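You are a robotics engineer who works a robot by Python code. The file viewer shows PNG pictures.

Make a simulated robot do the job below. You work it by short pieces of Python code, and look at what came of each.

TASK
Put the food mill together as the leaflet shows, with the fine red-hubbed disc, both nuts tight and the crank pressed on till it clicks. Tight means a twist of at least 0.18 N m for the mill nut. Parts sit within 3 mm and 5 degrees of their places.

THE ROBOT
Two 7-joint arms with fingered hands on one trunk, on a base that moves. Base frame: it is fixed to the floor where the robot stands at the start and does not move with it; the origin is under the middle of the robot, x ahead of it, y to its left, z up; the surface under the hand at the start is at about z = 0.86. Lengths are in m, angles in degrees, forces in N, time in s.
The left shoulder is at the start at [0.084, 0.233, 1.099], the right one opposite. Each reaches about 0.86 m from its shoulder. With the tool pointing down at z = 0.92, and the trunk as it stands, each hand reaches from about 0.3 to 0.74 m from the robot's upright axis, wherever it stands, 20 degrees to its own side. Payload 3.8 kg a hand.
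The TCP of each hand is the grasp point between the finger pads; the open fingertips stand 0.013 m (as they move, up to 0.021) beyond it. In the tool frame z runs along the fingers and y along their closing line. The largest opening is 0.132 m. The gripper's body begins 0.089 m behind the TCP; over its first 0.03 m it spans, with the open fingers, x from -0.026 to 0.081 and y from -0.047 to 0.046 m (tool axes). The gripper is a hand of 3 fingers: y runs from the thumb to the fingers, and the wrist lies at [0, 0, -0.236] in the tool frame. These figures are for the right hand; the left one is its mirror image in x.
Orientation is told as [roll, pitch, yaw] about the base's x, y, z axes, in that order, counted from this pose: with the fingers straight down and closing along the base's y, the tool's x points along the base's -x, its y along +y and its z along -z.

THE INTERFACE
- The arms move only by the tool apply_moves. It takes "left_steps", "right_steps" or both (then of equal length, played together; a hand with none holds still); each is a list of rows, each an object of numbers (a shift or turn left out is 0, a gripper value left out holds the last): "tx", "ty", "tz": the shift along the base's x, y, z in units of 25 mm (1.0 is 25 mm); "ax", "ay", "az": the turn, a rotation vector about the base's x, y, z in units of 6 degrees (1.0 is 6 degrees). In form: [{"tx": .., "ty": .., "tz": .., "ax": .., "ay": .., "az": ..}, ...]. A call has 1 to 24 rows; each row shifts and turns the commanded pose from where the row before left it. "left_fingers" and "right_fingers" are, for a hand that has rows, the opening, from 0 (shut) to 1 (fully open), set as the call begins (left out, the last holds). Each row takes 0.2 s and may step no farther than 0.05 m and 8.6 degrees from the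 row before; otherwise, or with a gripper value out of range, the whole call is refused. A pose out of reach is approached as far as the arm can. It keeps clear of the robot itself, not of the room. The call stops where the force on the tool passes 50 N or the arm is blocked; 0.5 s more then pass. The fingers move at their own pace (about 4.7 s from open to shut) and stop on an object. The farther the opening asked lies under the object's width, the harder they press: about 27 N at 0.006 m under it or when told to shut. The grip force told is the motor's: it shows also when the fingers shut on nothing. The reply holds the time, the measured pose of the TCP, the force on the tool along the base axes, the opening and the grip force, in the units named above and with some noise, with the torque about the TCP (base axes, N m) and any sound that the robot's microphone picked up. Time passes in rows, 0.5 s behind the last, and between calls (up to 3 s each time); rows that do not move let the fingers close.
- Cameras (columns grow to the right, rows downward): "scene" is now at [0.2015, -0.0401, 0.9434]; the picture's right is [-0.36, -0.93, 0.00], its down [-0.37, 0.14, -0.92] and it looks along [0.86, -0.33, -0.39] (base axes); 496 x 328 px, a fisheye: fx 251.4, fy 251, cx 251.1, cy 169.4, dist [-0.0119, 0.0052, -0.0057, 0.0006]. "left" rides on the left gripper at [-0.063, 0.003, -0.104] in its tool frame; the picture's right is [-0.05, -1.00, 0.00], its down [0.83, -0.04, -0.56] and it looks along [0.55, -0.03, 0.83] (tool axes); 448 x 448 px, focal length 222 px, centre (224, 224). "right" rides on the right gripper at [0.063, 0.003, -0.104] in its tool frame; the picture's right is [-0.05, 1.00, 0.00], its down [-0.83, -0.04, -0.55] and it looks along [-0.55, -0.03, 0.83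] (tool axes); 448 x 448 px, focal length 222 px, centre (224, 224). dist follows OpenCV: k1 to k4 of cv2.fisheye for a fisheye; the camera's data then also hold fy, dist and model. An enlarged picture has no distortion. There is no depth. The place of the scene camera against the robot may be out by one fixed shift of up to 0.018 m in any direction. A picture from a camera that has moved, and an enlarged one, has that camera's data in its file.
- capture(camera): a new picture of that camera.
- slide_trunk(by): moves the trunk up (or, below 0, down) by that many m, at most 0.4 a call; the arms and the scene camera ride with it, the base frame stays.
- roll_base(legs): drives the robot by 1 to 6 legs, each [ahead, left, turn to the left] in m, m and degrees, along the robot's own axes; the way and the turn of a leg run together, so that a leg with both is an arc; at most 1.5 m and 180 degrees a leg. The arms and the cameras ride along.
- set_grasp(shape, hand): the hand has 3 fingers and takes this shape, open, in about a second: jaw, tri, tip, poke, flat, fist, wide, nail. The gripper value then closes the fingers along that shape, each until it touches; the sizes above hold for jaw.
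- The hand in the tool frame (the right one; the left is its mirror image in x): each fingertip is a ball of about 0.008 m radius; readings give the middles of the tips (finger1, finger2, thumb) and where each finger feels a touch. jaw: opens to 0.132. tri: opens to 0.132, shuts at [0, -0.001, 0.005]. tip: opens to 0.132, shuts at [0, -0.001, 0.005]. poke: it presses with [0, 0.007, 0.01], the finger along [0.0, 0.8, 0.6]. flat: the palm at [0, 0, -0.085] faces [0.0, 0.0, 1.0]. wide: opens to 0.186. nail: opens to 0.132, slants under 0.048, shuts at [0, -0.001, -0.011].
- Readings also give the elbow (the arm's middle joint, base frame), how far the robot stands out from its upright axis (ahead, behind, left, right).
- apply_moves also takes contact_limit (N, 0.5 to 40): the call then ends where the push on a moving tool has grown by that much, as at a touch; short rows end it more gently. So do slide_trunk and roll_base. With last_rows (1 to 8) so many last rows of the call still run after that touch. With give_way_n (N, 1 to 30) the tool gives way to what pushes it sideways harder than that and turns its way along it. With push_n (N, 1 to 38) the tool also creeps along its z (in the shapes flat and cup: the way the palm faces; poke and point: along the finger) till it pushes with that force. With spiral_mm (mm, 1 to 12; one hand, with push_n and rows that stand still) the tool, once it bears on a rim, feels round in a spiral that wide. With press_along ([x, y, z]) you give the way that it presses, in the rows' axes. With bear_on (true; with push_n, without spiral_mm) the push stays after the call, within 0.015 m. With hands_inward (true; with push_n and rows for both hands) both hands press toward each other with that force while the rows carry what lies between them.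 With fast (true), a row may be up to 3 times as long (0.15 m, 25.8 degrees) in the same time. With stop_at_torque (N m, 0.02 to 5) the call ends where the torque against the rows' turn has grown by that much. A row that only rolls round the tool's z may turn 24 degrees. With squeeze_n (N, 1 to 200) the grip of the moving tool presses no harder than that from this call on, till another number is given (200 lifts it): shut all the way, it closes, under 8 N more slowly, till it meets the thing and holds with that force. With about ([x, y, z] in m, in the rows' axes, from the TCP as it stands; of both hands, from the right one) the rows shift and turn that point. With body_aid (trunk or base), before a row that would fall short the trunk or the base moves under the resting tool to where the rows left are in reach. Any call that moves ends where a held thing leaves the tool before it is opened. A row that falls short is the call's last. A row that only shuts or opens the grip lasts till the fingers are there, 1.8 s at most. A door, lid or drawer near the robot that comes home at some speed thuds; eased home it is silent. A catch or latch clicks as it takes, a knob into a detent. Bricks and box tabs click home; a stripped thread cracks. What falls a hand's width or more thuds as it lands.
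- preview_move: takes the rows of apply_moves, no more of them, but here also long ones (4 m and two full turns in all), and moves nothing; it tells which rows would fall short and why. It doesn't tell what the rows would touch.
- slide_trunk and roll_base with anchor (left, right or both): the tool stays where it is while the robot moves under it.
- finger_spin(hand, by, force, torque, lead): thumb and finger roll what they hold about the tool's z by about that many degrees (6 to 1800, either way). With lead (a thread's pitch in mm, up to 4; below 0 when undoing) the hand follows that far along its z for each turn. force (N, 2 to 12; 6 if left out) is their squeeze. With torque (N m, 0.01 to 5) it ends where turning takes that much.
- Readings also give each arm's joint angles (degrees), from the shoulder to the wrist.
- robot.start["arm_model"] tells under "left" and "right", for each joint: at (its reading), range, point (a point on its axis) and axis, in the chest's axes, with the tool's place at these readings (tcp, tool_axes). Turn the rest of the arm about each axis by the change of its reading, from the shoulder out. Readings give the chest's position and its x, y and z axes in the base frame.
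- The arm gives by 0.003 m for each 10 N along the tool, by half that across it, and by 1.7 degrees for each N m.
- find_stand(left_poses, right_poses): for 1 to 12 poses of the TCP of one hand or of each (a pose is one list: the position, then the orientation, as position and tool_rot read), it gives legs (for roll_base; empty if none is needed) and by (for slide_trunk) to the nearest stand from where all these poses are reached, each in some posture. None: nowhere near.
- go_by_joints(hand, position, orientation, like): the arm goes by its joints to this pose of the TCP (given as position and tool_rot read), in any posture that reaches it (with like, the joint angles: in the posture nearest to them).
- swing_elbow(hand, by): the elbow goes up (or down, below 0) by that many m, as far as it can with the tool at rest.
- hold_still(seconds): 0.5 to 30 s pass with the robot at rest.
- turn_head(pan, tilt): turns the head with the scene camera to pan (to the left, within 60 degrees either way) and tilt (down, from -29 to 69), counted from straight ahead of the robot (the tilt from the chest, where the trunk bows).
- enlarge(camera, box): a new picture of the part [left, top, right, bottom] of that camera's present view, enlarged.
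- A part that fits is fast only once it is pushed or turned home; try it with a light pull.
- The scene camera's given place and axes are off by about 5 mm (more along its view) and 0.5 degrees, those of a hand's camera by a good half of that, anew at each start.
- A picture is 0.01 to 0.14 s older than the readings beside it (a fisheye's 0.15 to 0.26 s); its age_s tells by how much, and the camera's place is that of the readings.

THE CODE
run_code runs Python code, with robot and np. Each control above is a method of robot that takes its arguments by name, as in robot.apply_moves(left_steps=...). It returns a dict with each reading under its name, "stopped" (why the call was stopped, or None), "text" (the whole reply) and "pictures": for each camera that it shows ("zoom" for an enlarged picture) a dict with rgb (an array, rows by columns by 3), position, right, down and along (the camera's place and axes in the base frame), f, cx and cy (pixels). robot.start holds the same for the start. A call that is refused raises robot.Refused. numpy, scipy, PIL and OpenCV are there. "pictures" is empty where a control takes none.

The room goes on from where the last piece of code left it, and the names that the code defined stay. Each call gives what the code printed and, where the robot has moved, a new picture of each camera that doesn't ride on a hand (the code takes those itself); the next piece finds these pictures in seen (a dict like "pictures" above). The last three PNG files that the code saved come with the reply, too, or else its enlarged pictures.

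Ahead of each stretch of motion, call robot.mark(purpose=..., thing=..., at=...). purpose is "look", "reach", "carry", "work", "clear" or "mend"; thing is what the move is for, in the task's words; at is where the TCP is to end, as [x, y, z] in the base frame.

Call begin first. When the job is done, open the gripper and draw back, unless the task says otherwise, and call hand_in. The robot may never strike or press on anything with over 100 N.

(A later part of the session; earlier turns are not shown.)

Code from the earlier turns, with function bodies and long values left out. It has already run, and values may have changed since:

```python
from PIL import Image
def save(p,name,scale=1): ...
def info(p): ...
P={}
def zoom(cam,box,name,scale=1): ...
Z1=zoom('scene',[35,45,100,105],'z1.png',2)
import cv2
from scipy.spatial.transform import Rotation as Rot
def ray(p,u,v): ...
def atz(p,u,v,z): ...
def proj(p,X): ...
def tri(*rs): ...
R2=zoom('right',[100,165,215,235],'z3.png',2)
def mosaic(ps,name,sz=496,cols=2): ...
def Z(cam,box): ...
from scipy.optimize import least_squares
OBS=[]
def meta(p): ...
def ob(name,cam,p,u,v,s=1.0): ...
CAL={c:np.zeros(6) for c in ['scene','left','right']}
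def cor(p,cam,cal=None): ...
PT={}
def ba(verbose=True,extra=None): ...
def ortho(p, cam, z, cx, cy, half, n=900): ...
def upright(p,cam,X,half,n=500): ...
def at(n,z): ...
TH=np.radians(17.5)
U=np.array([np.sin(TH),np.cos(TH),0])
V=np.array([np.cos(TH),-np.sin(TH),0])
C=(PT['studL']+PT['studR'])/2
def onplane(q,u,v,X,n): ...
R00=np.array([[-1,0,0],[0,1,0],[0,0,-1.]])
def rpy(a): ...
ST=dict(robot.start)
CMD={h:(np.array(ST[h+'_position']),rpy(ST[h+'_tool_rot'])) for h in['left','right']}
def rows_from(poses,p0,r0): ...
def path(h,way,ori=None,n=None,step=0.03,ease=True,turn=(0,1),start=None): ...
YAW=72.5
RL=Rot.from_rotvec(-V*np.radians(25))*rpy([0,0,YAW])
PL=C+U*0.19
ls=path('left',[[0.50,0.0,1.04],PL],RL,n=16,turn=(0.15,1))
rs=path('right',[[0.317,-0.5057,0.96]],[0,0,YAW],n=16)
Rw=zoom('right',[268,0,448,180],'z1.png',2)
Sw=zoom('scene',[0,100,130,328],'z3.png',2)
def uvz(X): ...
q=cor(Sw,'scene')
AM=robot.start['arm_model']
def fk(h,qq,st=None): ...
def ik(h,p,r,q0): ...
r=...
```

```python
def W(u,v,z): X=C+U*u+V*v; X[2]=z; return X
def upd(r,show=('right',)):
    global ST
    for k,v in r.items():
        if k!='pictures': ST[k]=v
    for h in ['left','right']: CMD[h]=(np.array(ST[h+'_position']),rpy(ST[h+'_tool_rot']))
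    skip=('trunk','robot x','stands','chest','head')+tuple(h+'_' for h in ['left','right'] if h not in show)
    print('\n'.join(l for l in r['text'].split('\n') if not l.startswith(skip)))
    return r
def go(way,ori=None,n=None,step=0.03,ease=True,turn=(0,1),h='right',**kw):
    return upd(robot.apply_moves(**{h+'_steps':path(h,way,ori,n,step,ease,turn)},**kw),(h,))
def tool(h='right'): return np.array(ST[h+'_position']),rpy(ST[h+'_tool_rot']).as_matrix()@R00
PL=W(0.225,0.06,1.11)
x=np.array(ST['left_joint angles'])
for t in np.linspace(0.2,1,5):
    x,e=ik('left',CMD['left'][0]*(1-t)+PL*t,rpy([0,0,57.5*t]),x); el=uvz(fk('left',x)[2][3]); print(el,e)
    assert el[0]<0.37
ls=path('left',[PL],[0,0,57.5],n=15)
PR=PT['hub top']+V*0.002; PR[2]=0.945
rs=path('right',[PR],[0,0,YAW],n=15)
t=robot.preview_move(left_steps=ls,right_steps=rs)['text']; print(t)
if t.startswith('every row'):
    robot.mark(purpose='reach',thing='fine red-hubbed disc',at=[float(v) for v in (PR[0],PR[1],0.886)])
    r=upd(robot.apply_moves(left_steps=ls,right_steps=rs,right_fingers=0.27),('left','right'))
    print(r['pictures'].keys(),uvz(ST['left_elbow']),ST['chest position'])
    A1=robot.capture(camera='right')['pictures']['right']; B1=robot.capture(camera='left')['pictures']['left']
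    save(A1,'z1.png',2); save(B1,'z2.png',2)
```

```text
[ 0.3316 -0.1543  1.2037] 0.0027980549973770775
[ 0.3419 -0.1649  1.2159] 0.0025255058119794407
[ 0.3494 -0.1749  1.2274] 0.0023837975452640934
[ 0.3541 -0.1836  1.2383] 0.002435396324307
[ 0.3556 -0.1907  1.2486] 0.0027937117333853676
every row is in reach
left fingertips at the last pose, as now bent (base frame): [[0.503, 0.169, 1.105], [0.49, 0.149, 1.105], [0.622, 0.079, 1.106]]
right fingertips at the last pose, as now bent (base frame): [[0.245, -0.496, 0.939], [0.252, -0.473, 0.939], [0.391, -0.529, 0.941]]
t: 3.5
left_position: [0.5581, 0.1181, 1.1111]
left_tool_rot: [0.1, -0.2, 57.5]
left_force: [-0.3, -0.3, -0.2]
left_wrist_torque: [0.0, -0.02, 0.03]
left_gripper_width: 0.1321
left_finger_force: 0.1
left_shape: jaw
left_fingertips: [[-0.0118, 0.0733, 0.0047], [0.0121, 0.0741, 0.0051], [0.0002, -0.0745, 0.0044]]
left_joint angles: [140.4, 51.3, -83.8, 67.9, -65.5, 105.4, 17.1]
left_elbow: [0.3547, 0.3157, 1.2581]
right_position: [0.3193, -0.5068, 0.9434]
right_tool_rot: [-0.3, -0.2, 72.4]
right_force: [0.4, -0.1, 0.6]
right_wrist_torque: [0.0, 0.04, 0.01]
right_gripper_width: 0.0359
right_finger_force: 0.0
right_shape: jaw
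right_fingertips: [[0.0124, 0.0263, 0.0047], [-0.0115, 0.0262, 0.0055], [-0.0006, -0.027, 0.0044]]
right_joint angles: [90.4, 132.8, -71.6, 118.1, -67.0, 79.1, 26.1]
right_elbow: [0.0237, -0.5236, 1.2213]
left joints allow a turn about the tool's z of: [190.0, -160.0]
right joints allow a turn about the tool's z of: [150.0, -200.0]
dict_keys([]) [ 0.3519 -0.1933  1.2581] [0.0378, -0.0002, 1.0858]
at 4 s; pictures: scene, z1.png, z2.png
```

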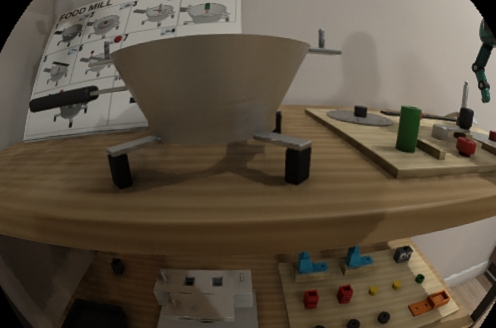

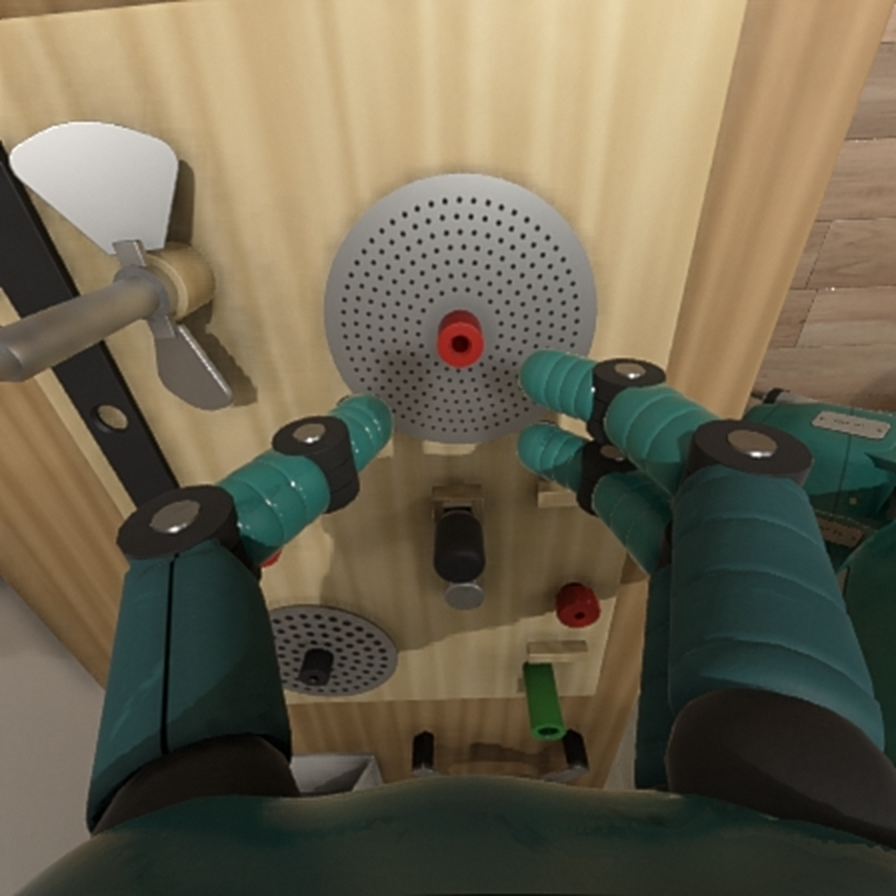

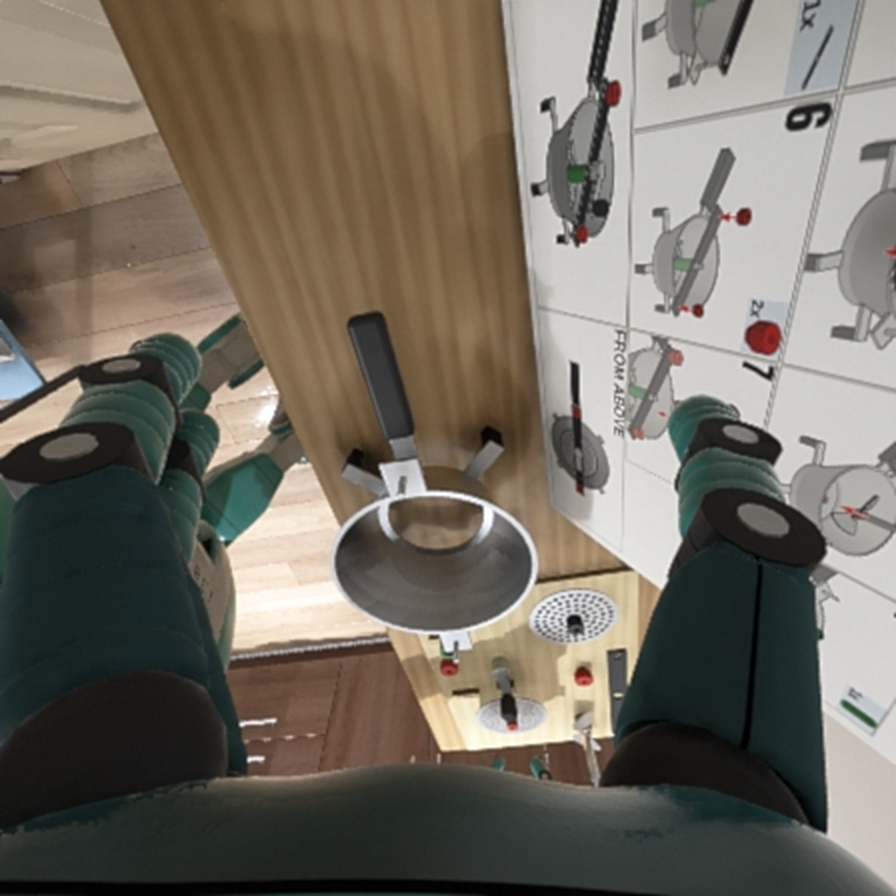

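```python
def zat(cam,X,half=37.5,base=None):
    b=base or robot.capture(camera=cam)['pictures'][cam]; q=cor(b,cam)
    if b.get('model')=='fisheye':
        Y=np.array(X)-q['position']; xy=np.array([[[Y@q['right']/(Y@q['along']),Y@q['down']/(Y@q['along'])]]])
        K=np.array([[b['f'],0,b['cx']],[0,b['fy'],b['cy']],[0,0,1]]); u,v=cv2.fisheye.distortPoints(xy,K,np.array(b['dist']))[0,0]
    else: u,v=proj(q,X)
    H,Wd=np.shape(b['rgb'])[:2]; s=int(2*half)
    l=int(np.clip(u-half,0,Wd-s)); t=int(np.clip(v-half,0,H-s))
    return Z(cam,[l,t,l+s,t+s])
def mk(p,cam,Xs,circ=()):
    im=np.ascontiguousarray(np.asarray(p['rgb']).astype(np.uint8)).copy(); q=cor(p,cam)
    for X in Xs:
        u,v=proj(q,X); cv2.circle(im,(int((u-.5)*16),int((v-.5)*16)),20,(0,255,255),-1,cv2.LINE_AA,4)
    for X,r in circ:
        for a in np.linspace(0,2*np.pi,24,endpoint=False):
            u,v=proj(q,np.array(X)+r*np.array([np.cos(a),np.sin(a),0])); cv2.circle(im,(int((u-.5)*16),int((v-.5)*16)),12,(255,255,0),-1,cv2.LINE_AA,4)
    return im
PT['nut2 top']=np.array([0.4565,-0.4372,0.887]); PT['bar m']=np.array([0.4814,-0.5239,0.874])
ob('nut2 top','right',R2,703/2,493/2); ob('bar m','right',R2,447/2,554/2,2)
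def look(lst,name):
    out=[]
    for i,(cam,n) in enumerate(lst):
        X=PT[n] if isinstance(n,str) else n
        p=zat(cam,X); out.append((p,mk(p,cam,[X]))); print(cam,n,'pred in mosaic',(proj(cor(p,cam),X)+[500*(i%2),500*(i//2)]).round(1))
    mosaic([o[1] for o in out],name); return [o[0] for o in out]
Ka=look([('right','hub top'),('right','nut1 top'),('right','sleeve top'),('right','bar m')],'z1.png')
Kb=look([('left','studL'),('left','studR'),('left','nut2 top'),('right','crank hub top')],'z2.png')
p=Z('left',[255,0,400,255]); Image.fromarray(np.rot90(np.asarray(p['rgb']).astype(np.uint8))).resize((896,896),Image.LANCZOS).save('z3.png')
```

```text
right hub top pred in mosaic [228.4 225.7]
right nut1 top pred in mosaic [726.2 225.8]
right sleeve top pred in mosaic [228.5 725.1]
right bar m pred in mosaic [724.9 728.7]
left studL pred in mosaic [226.8 228.3]
left studR pred in mosaic [728.8 227.9]
left nut2 top pred in mosaic [227.1 724.2]
right crank hub top pred in mosaic [725.9 724.1]
at 4 s; pictures: z1.png, z2.png, z3.png
```

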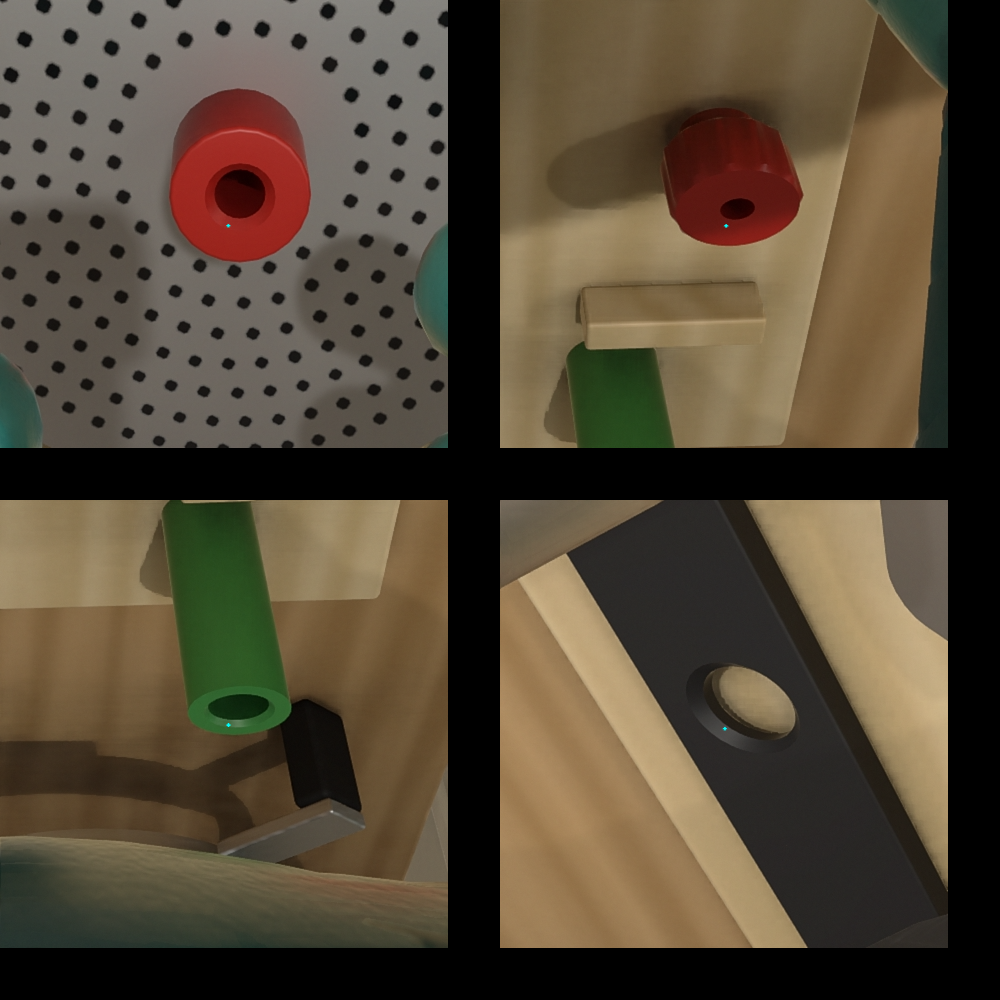

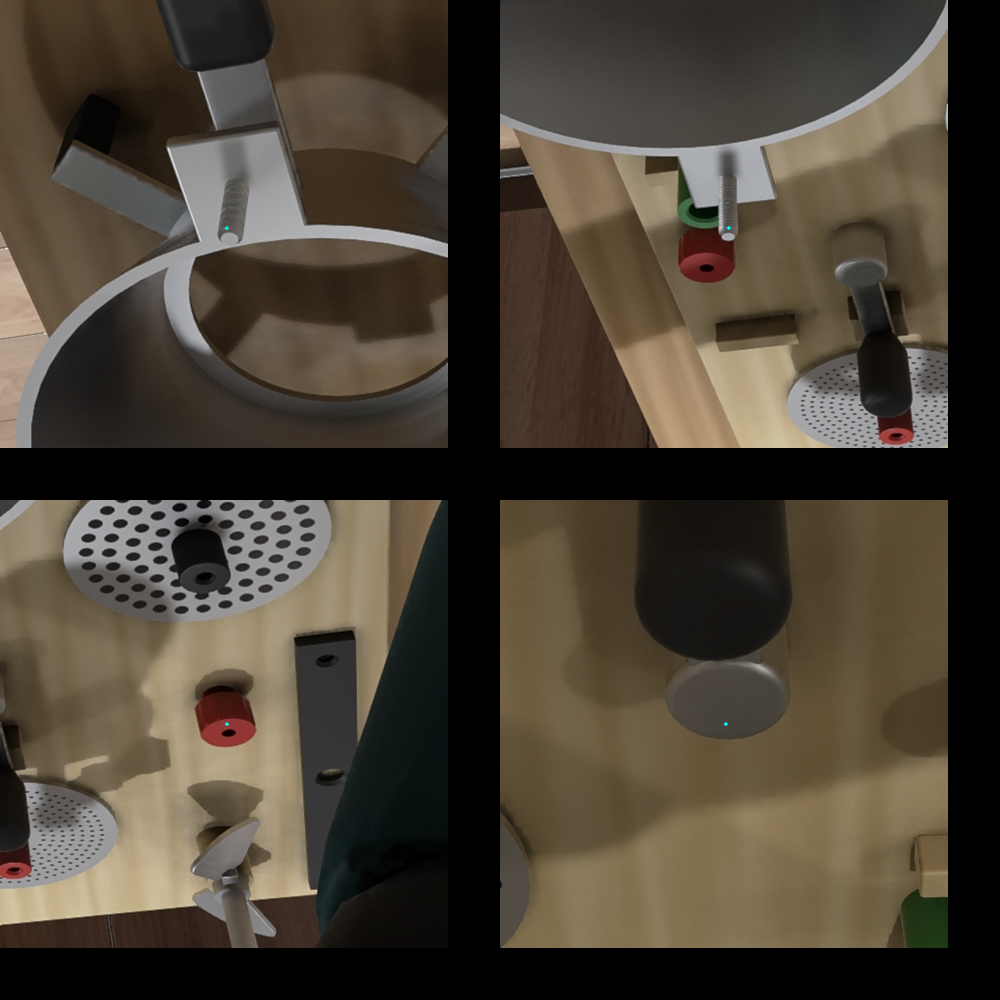

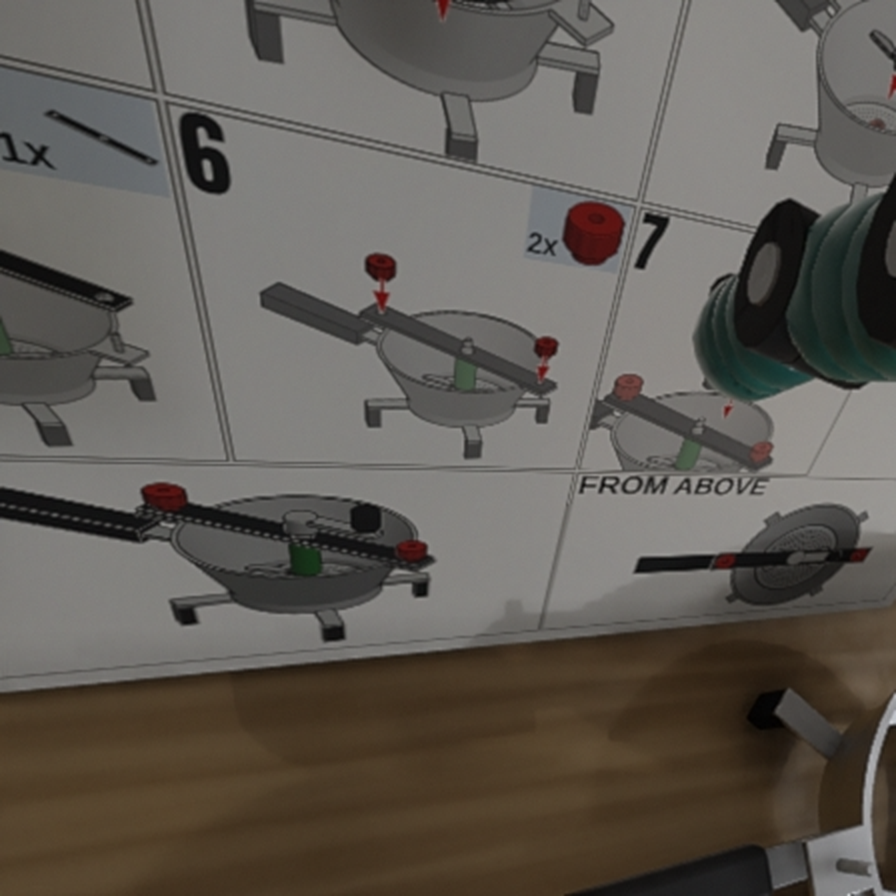

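```python
ob('hub top','right',Ka[0],240,196); ob('nut1 top','right',Ka[1],237.5,208.5); ob('sleeve top','right',Ka[2],239,210); ob('bar m','right',Ka[3],242,208,2)
ob('legR a','right',Ka[2],333,311); ob('legR b','right',Ka[2],364,327)
ob('studL','left',Kb[0],229.5,239.5); ob('studR','left',Kb[1],227.5,236.5); ob('nut1 top','left',Kb[1],207,268); ob('hub top','left',Kb[1],396,436.5); ob('crank hub top','left',Kb[1],361,272,2)
ob('nut2 top','left',Kb[2],228.5,233); ob('bar m','left',Kb[2],331,277.5); ob('bar b','left',Kb[2],327.5,161); ob('bar b','right',R2,764/2,617/2,2)
ob('crank hub top','right',Kb[3],228,201,2)
ba()
d=PT['studL']-PT['studR']; print('studs',np.linalg.norm(d),np.degrees(np.arctan2(d[0],d[1])),(PT['studL']+PT['studR'])/2)
p=Z('right',[150,130,320,300]); t,R=tool()
tips=[t+R@np.array(f) for f in ST['right_fingertips']]
Image.fromarray(mk(p,'right',tips+[PT['hub top']])).resize((896,896),Image.LANCZOS).save('z1.png')
print(R.T@(np.array(p['position'])-t))
p=zat('scene',t,30); Image.fromarray(mk(p,'scene',tips)).resize((992,992),Image.LANCZOS).save('z2.png')
```

```text
scene [-8.5  7.   5.6] [ 0.55 -0.09  0.49] sd [1.2 2.7 1.6]
left [ 2.6  0.5 -0.9] [ 0.13 -0.19  0.16] sd [0.9 1.7 2.3]
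right [-2.1 -1.6 -1.5] [-0.04 -0.25 -0.12] sd [1.7 1.9 2.4]
bar b [ 0.5105 -0.4306  0.8727] sd [0.9 1.3 3. ] err [0.1 0.2]
bar m [ 0.4807 -0.5284  0.8726] sd [1.  0.8 3. ] err [0.8 0.2 0.1]
board corner [ 0.3169 -0.2022  0.8653] sd [1.7 2.2 3.1] err [0.2 0. ]
crank hub top [ 0.3652 -0.3682  0.8841] sd [0.9 0.9 2.9] err [2.4 0.7 0.3 0. ]
earR far [ 0.4101 -0.1957  0.9569] sd [0.7 0.7 2.7] err [0. 0.]
earR near [ 0.3839 -0.1874  0.9568] sd [0.8 0.7 2.7] err [0.1 0.1]
hub top [ 0.3163 -0.5101  0.8859] sd [1.1 0.7 3. ] err [0.3 0.2 0.1 0.3]
knob top [ 0.3466 -0.4225  0.9139] sd [2.  2.3 3.5] err [0.9 0.7]
leaf 4br [ 0.6221 -0.166   1.0221] sd [1.5 0.8 2.9] err [0. 0.]
leaf 4tr [ 0.6622 -0.1792  1.0969] sd [1.8 0.8 2.9] err [0.2 0.3]
leaf c [ 0.5393 -0.1381  0.869 ] sd [0.6 1.  2.9] err [0.1 0.3]
leaf nut [ 0.5701 -0.1049  0.9008] sd [0.7 1.  3. ] err [0.1 0.3]
legR a [ 0.3475 -0.1325  0.8863] sd [0.7 0.9 2.8] err [0.3 0.2 0. ]
legR b [ 0.3413 -0.1191  0.8864] sd [0.7 1.  2.8] err [0.2 0.1 0.1]
nut1 top [ 0.3073 -0.3303  0.8849] sd [0.8 0.7 2.8] err [0.2 0.1 0.2 0.1 0.2]
nut2 top [ 0.4563 -0.4414  0.8856] sd [0.9 0.9 2.9] err [0.1 0.1]
shaft top [ 0.4093 -0.5675  0.9612] sd [1.5 1.4 3.2] err [0.1 0.1]
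sleeve top [ 0.3487 -0.2557  0.9108] sd [0.8 0.9 2.8] err [0.  0.1 0. ]
studL [0.4659 0.017  0.9775] sd [0.5 0.7 2.8] err [0.  0.2 0.1]
studR [ 0.4016 -0.1777  0.9773] sd [0.7 0.7 2.7] err [0.2 0.3 0.1 0.1]
studs 0.20500056227112634 18.285324032123302 [ 0.4338 -0.0804  0.9774]
[ 0.063   0.0037 -0.1032]
at 4 s; pictures: z1.png, z2.png
```

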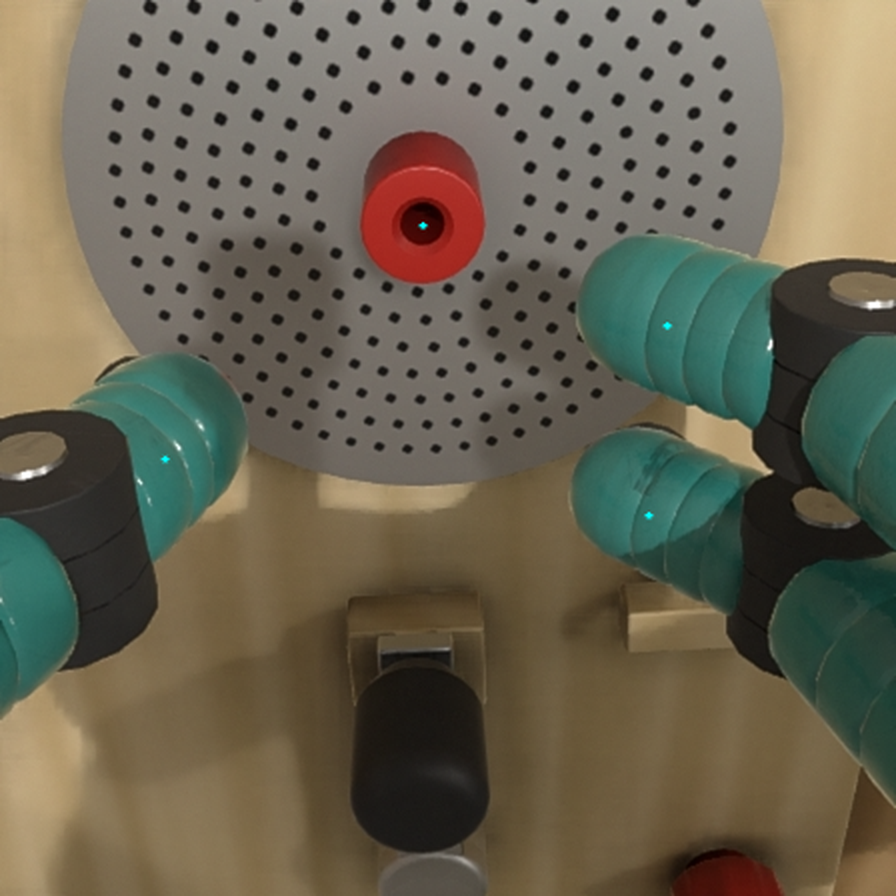

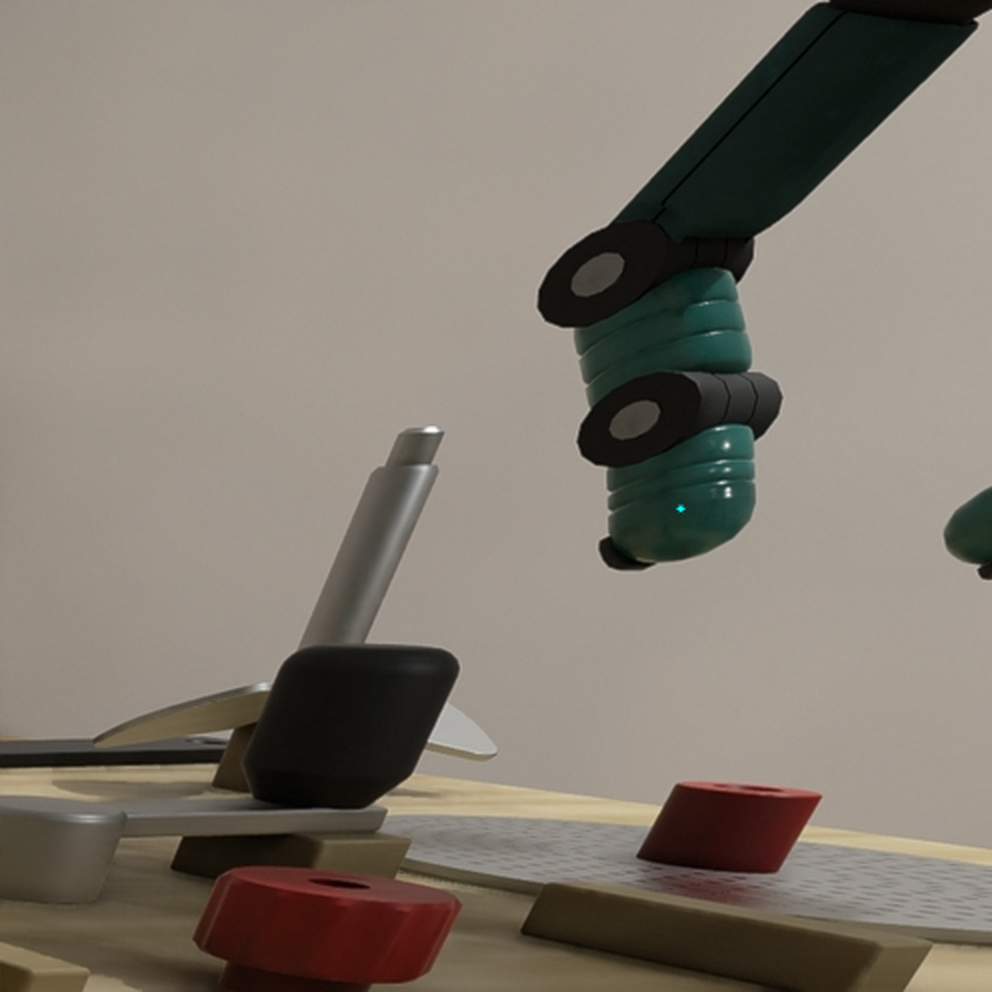

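```python
pr=Z('right',[150,130,320,300]); ps=p
FIX=[('right',meta(pr),653/2,311/2,t+R@np.array([0.012,0.0262,0.005])),('right',meta(pr),641/2,498/2,t+R@np.array([-0.012,0.0262,0.005])),('right',meta(pr),173/2,427/2,t+R@np.array([0,-0.027,0.004])),('scene',meta(ps),682/2,518/2,t+R@np.array([0,-0.027,0.004]))]
def ba(verbose=True):
    names=sorted({o[0] for o in OBS if sum(1 for q in OBS if q[0]==o[0])>1})
    obs=[o for o in OBS if o[0] in names]
    X0=[tri(*[ray(cor(o[2],o[1]),o[3],o[4]) for o in obs if o[0]==n])[0] for n in names]
    cams=['scene','left','right']
    sig={'scene':[.01,.01,.012]+[np.radians(.5)]*3,'left':[.003,.003,.004]+[np.radians(.3)]*3,'right':[.003,.003,.004]+[np.radians(.3)]*3}
    def res(x):
        r=[]; X={n:x[18+3*i:21+3*i] for i,n in enumerate(names)}
        for n,c,p,u,v,s in obs:
            i=cams.index(c); o,d=ray(cor(p,c,x[6*i:6*i+6]),u,v)
            w=X[n]-o; sg=np.hypot(np.linalg.norm(w)*0.7*s/p['f'],0.0004)
            r+=list(np.cross(w,d)/sg)
        for c,p,u,v,Y in FIX:
            i=cams.index(c); o,d=ray(cor(p,c,x[6*i:6*i+6]),u,v); r+=list(np.cross(Y-o,d)/0.0008)
        for i,c in enumerate(cams): r+=list(x[6*i:6*i+6]/sig[c])
        return np.array(r)
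    x0=np.concatenate([CAL[c] for c in cams]+X0)
    s=least_squares(res,x0,x_scale=0.001,loss='soft_l1',max_nfev=15)
    cov=np.linalg.inv(s.jac.T@s.jac); sd=np.sqrt(np.diag(cov))
    for i,c in enumerate(cams):
        CAL[c]=s.x[6*i:6*i+6]
        if verbose: print(c,(CAL[c][:3]*1000).round(1),np.degrees(CAL[c][3:]).round(2),'sd',(sd[6*i:6*i+3]*1000).round(1))
    for i,n in enumerate(names):
        PT[n]=s.x[18+3*i:21+3*i].copy()
        e=[np.linalg.norm(np.cross(PT[n]-ray(cor(o[2],o[1]),o[3],o[4])[0],ray(cor(o[2],o[1]),o[3],o[4])[1])) for o in obs if o[0]==n]
        if verbose is True or (verbose and n in verbose): print(n,PT[n],'sd',(sd[18+3*i:21+3*i]*1000).round(1),'err',(np.array(e)*1000).round(1))
ba(['hub top','studL','studR','nut1 top','nut2 top','sleeve top','shaft top','bar m','bar b','crank hub top'])
```

```text
scene [-9.   4.2  4.5] [ 0.47 -0.08  0.48] sd [1.3 1.6 1.6]
left [ 2.3  1.8 -2.9] [ 0.12 -0.15  0.2 ] sd [1.1 1.4 1.5]
right [-2.   1.  -3.9] [ 0.06 -0.22 -0.1 ] sd [0.7 0.6 1.1]
bar b [ 0.5103 -0.4303  0.8756] sd [0.7 1.3 1.3] err [0.1 0.3]
bar m [ 0.4806 -0.5279  0.8757] sd [0.7 0.7 1.2] err [0.6 0.2 0.1]
crank hub top [ 0.3653 -0.3676  0.8871] sd [0.6 0.9 1.1] err [2.4 0.5 0.3 0. ]
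hub top [ 0.3163 -0.5095  0.8888] sd [0.5 0.6 1. ] err [0.5 0.4 0.1 0.2]
nut1 top [ 0.3074 -0.3298  0.8878] sd [0.5 0.7 1. ] err [0.1 0.1 0.3 0.2 0.2]
nut2 top [ 0.4562 -0.4411  0.8885] sd [0.6 0.9 1.2] err [0.1 0.1]
shaft top [ 0.4096 -0.5674  0.9638] sd [1.1 1.5 1.3] err [0.1 0.1]
sleeve top [ 0.3488 -0.2551  0.9137] sd [0.6 1.  1.2] err [0.2 0.1 0.1]
studL [0.466  0.0172 0.9801] sd [0.6 0.8 1.9] err [0.1 0.3 0.2]
studR [ 0.4018 -0.1772  0.9801] sd [0.6 0.8 1.3] err [0.3 0.4 0.1 0.2]
at 4 s; pictures: 080_zoom.png
```

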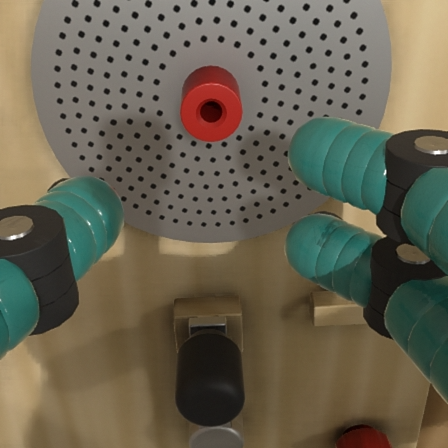

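```python
C=(PT['studL']+PT['studR'])/2; d=PT['studL']-PT['studR']; TH=np.arctan2(d[0],d[1]); U=np.array([np.sin(TH),np.cos(TH),0]); V=np.array([np.cos(TH),-np.sin(TH),0]); print(C,np.degrees(TH))
def L3(X): return [float(round(v,4)) for v in X]
def withz(X,z): X=np.array(X,float); X[2]=z; return X
G=withz(PT['hub top']+V*0.002,0.889)
go([withz(G,0.915),G],[0,0,YAW],n=5,right_fingers=0.2)
if abs(ST['right_force'][2])<4:
    upd(robot.apply_moves(right_steps=[{}],right_fingers=0,squeeze_n=15))
def views(X,half=(45,40,40),Xs=None,circ=(),name='z1.png'):
    Xs=[X] if Xs is None else Xs
    b=robot.capture(camera='right')['pictures']['right']
    ps={'right':zat('right',X,half[0],b),'left':zat('left',X,half[1]),'scene':zat('scene',X,half[2])}
    mosaic([mk(ps[c],c,Xs,circ) for c in ['right','left','scene']]+[b],name); ps['full']=b
    for i,c in enumerate(['right','left','scene']): print(c,[(proj(cor(ps[c],c),x)+[500*(i%2),500*(i//2)]).round(1).tolist() for x in Xs])
    return ps
K=views(PT['hub top'])
```

```text
[ 0.4339 -0.08    0.9801] 18.2745171647709
t: 4.9
right_position: [0.3182, -0.5102, 0.8903]
right_tool_rot: [0.2, 0.3, 72.8]
right_force: [0.1, 0.6, -0.2]
right_wrist_torque: [0.02, 0.0, 0.0]
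right_gripper_width: 0.0261
right_finger_force: 0.0
right_shape: jaw
right_fingertips: [[0.0125, 0.0212, 0.0054], [-0.0119, 0.0215, 0.0051], [0.0007, -0.0221, 0.004]]
right_joint angles: [86.2, 130.5, -77.3, 119.8, -71.2, 69.8, 26.7]
right_elbow: [0.036, -0.528, 1.222]
right joints allow a turn about the tool's z of: [150.0, -200.0]
t: 6.4
right_position: [0.3182, -0.5102, 0.8904]
right_tool_rot: [0.1, 0.3, 72.7]
right_force: [-0.2, 0.2, -0.2]
right_mean force: [-0.11, -0.04, -0.22]
right_wrist_torque: [-0.03, 0.0, -0.01]
right_gripper_width: 0.0
right_finger_force: 14.6
right_shape: jaw
right_fingertips: [[0.012, 0.006, 0.0042], [-0.0123, 0.0064, 0.0049], [0.0, -0.0052, 0.0039]]
right_joint angles: [86.2, 130.5, -77.3, 119.9, -71.3, 69.8, 26.8]
right_elbow: [0.036, -0.528, 1.222]
right joints allow a turn about the tool's z of: [150.0, -200.0]
right [[226.3, 225.2]]
left [[728.4, 224.7]]
scene [[436.1, 757.2]]
at 6 s; pictures: scene, z1.png
```

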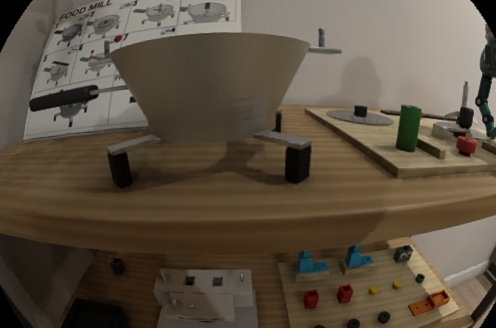

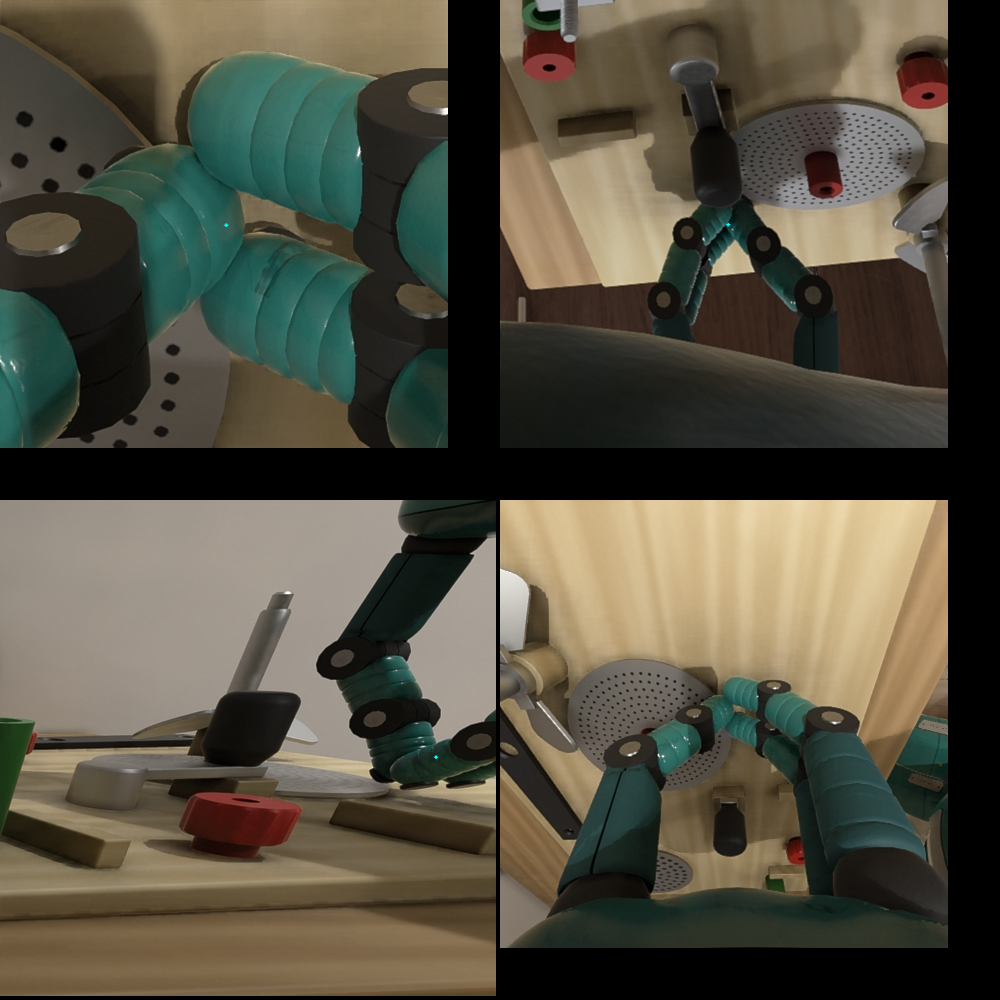

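```python
print('hub now',atz(cor(K['left'],'left'),327,190,0.8888))
p=Z('left',[235,315,325,405]); Xs=[PT[n] for n in ['nut1 top','nut2 top','crank hub top','bar m','bar b','hub top']]
Image.fromarray(mk(p,'left',Xs)).resize((896,896),Image.LANCZOS).save('z1.png')
p2=Z('right',[0,60,300,360]); Image.fromarray(mk(p2,'right',Xs+[withz(PT['shaft top'],0.9)])).resize((896,896),Image.LANCZOS).save('z2.png')
p3=Z('scene',[436,85,496,145]); t,R=tool(); tips=[t+R@np.array(f) for f in ST['right_fingertips']]
Image.fromarray(mk(p3,'scene',Xs+tips+[PT['shaft top']])).resize((992,992),Image.LANCZOS).save('z3.png')
print(ST['text'])
```

```text
hub now [ 0.3775 -0.5013  0.8888]
t: 6.4
left_position: [0.5592, 0.1192, 1.1106]
left_tool_rot: [0.1, -0.3, 57.6]
left_force: [1.1, -0.5, -0.6]
left_mean force: [-0.15, 0.07, 0.17]
left_wrist_torque: [0.0, 0.0, 0.0]
left_gripper_width: 0.1321
left_finger_force: 0.1
left_shape: jaw
left_fingertips: [[-0.0118, 0.0733, 0.0047], [0.0121, 0.0741, 0.0051], [0.0002, -0.0745, 0.0044]]
left_joint angles: [140.3, 51.4, -83.8, 68.0, -65.6, 105.4, 17.0]
left_elbow: [0.3547, 0.3157, 1.2581]
right_position: [0.3182, -0.5102, 0.8904]
right_tool_rot: [0.1, 0.3, 72.7]
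right_force: [-0.2, 0.2, -0.2]
right_mean force: [-0.11, -0.04, -0.22]
right_wrist_torque: [-0.03, 0.0, -0.01]
right_gripper_width: 0.0
right_finger_force: 14.6
right_shape: jaw
right_fingertips: [[0.012, 0.006, 0.0042], [-0.0123, 0.0064, 0.0049], [0.0, -0.0052, 0.0039]]
right_joint angles: [86.2, 130.5, -77.3, 119.9, -71.3, 69.8, 26.8]
right_elbow: [0.036, -0.528, 1.222]
right joints allow a turn about the tool's z of: [150.0, -200.0]
trunk travel left (down, up): [-0.386, 0.095]
robot x, y, heading: [0.0039, -0.0021, 0.2]
stands out: [0.636, 0.28, 0.388, 0.595]
chest position: [0.0378, -0.0002, 1.0858]
chest axes: [[0.9021, 0.0, -0.4315], [0.0, 1.0, 0.0], [0.4315, 0.0, 0.9021]]
head pan, tilt: [-20.9, 23.2]
at 6 s; pictures: z1.png, z2.png, z3.png
```

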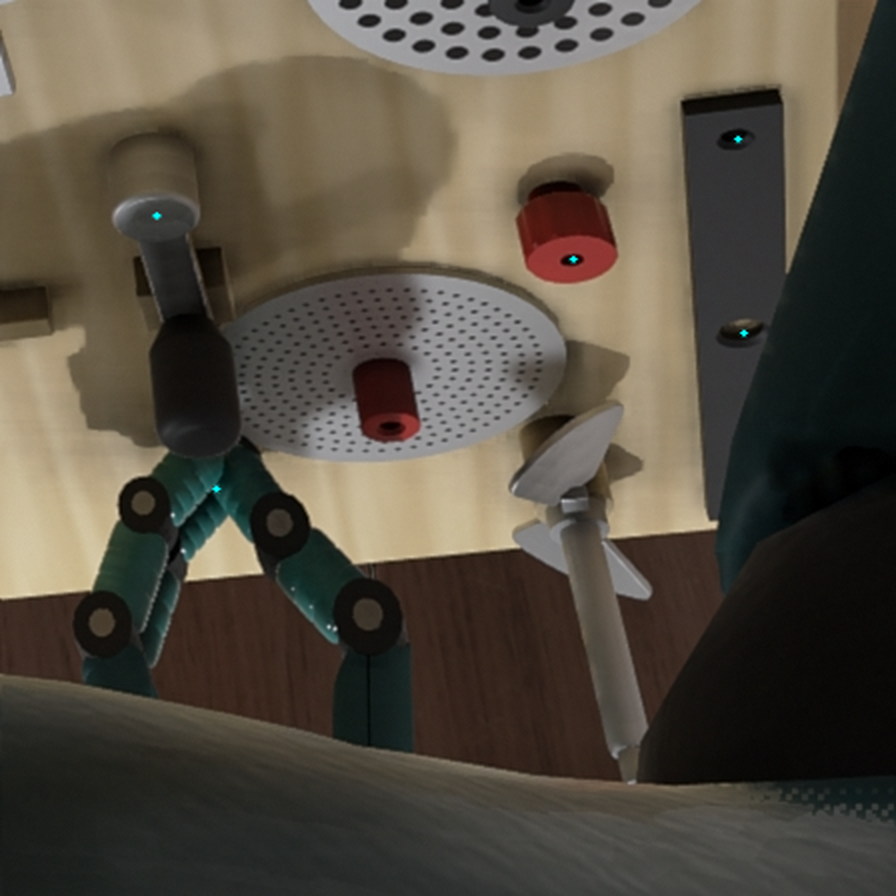

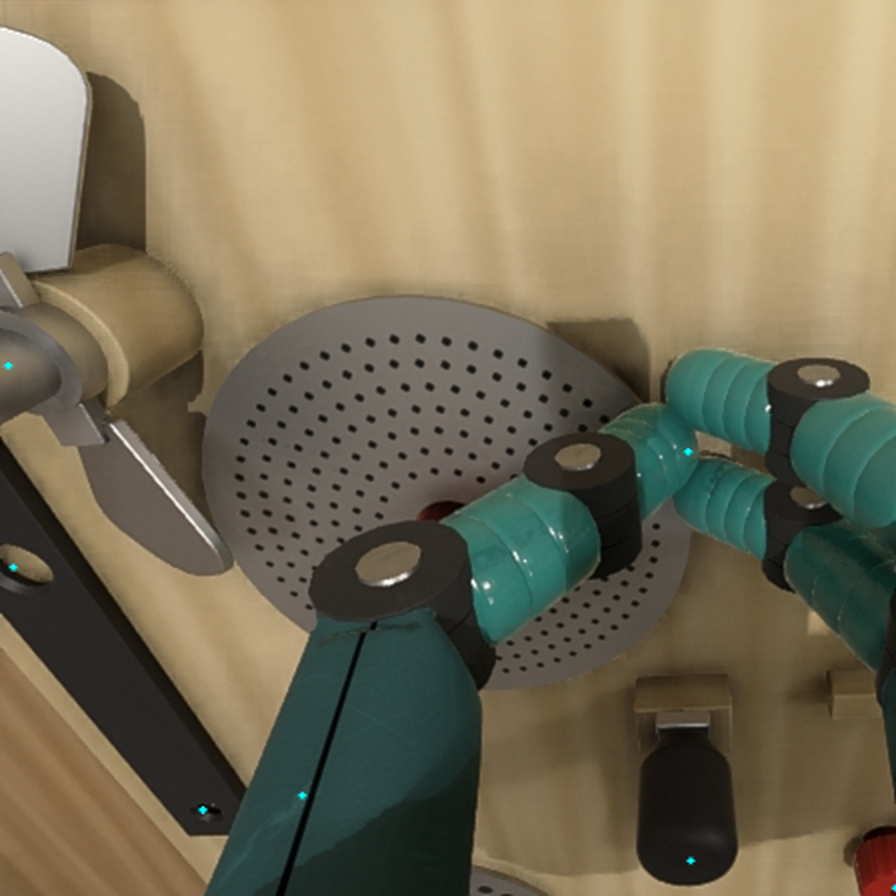

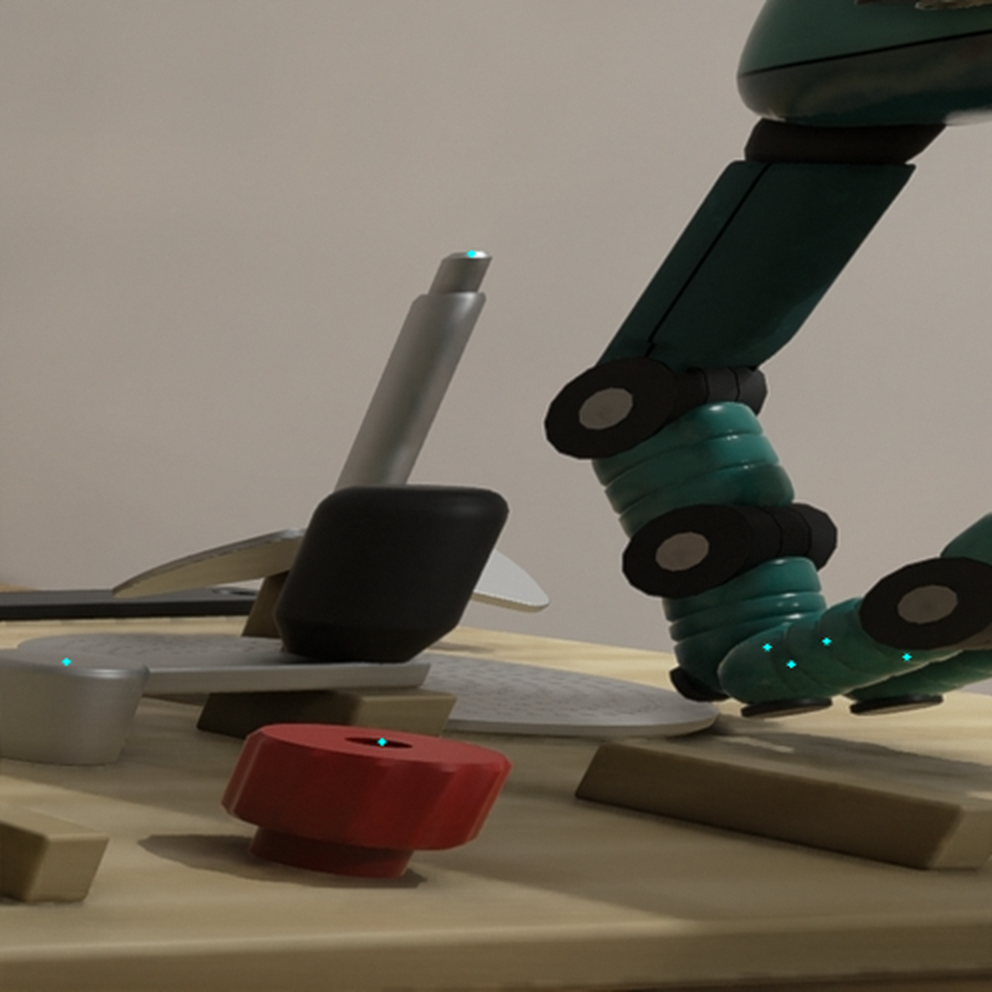

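```python
H2=atz(cor(p,'left'),391/2,427/2,0.8888); ob('hub2','left',p,391/2,427/2); print(H2); PT['hub2']=H2
robot.mark(purpose='mend',thing='fine red-hubbed disc',at=L3(withz(H2,0.887)))
t,R=tool()
go([withz(t,0.925),withz(H2,0.925)],[0,0,115],n=9,turn=(0.2,1),right_fingers=0.4)
upd(robot.set_grasp(shape='tri',hand='right'))
K=views(H2)
```

```text
[ 0.3773 -0.5009  0.8888]
t: 8.7
right_position: [0.3772, -0.5005, 0.9248]
right_tool_rot: [0.1, 0.1, 115.0]
right_force: [-0.2, 1.3, 1.0]
right_wrist_torque: [0.04, -0.01, 0.0]
right_gripper_width: 0.053
right_finger_force: 0.0
right_shape: jaw
right_fingertips: [[0.0121, 0.0336, 0.005], [-0.0113, 0.0348, 0.0049], [-0.0001, -0.0352, 0.0043]]
right_joint angles: [90.5, 120.7, -70.6, 110.8, -71.2, 80.5, -11.7]
right_elbow: [0.0813, -0.5397, 1.2032]
right joints allow a turn about the tool's z of: [180.0, -160.0]
t: 9.6
right_position: [0.3775, -0.5007, 0.9247]
right_tool_rot: [0.2, 0.0, 114.9]
right_force: [0.0, -0.5, 0.4]
right_wrist_torque: [-0.01, 0.03, 0.03]
right_gripper_width: 0.1305
right_finger_force: 0.0
right_shape: tri
right_fingertips: [[0.0117, 0.0728, 0.0049], [-0.0122, 0.0728, 0.0049], [0.0009, -0.0736, 0.0039]]
right_joint angles: [90.5, 120.6, -70.6, 110.6, -71.2, 80.7, -11.6]
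right_elbow: [0.0855, -0.5387, 1.2012]
right [[226.4, 228.4]]
left [[725.7, 229.2]]
scene [[231.4, 778.8]]
at 10 s; pictures: scene, z1.png
```

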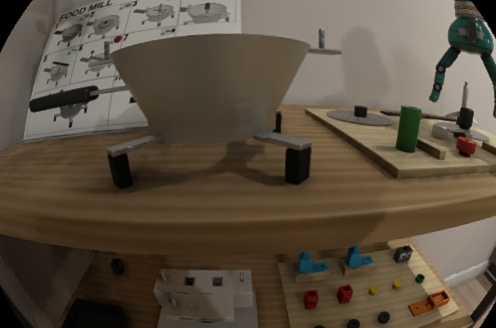

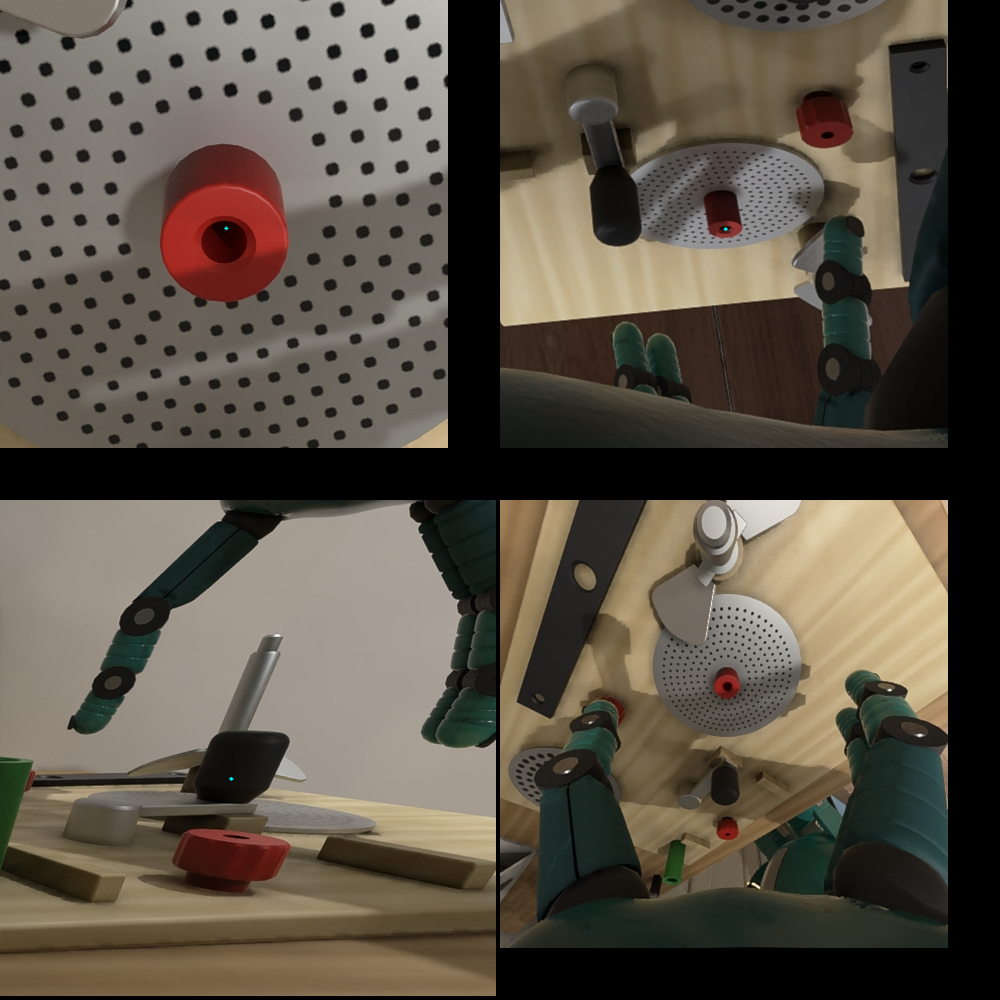

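```python
ob('hub2','right',K['right'],224.5,245.5)
Ka=look([('right','shaft top'),('right','bar m'),('right','bar b'),('right','nut1 top')],'z1.png')
p=Z('right',[100,0,340,240])
im=ortho(p,'right',0.88,0.39,-0.52,0.1,1000); Image.fromarray(im).save('z2.png')
pz=Z('scene',[420,0,496,76]); t,R=tool()
Image.fromarray(mk(pz,'scene',[t+R@np.array([0.063,0.003,-0.104]),t+R@np.array([0.073,0.0,-0.089])])).resize((992,992),Image.LANCZOS).save('z3.png')
```

```text
right shaft top pred in mosaic [228.7 111.9]
right bar m pred in mosaic [724.5 226.6]
right bar b pred in mosaic [220.6 725. ]
right nut1 top pred in mosaic [726.1 725.6]
at 10 s; pictures: z1.png, z2.png, z3.png
```

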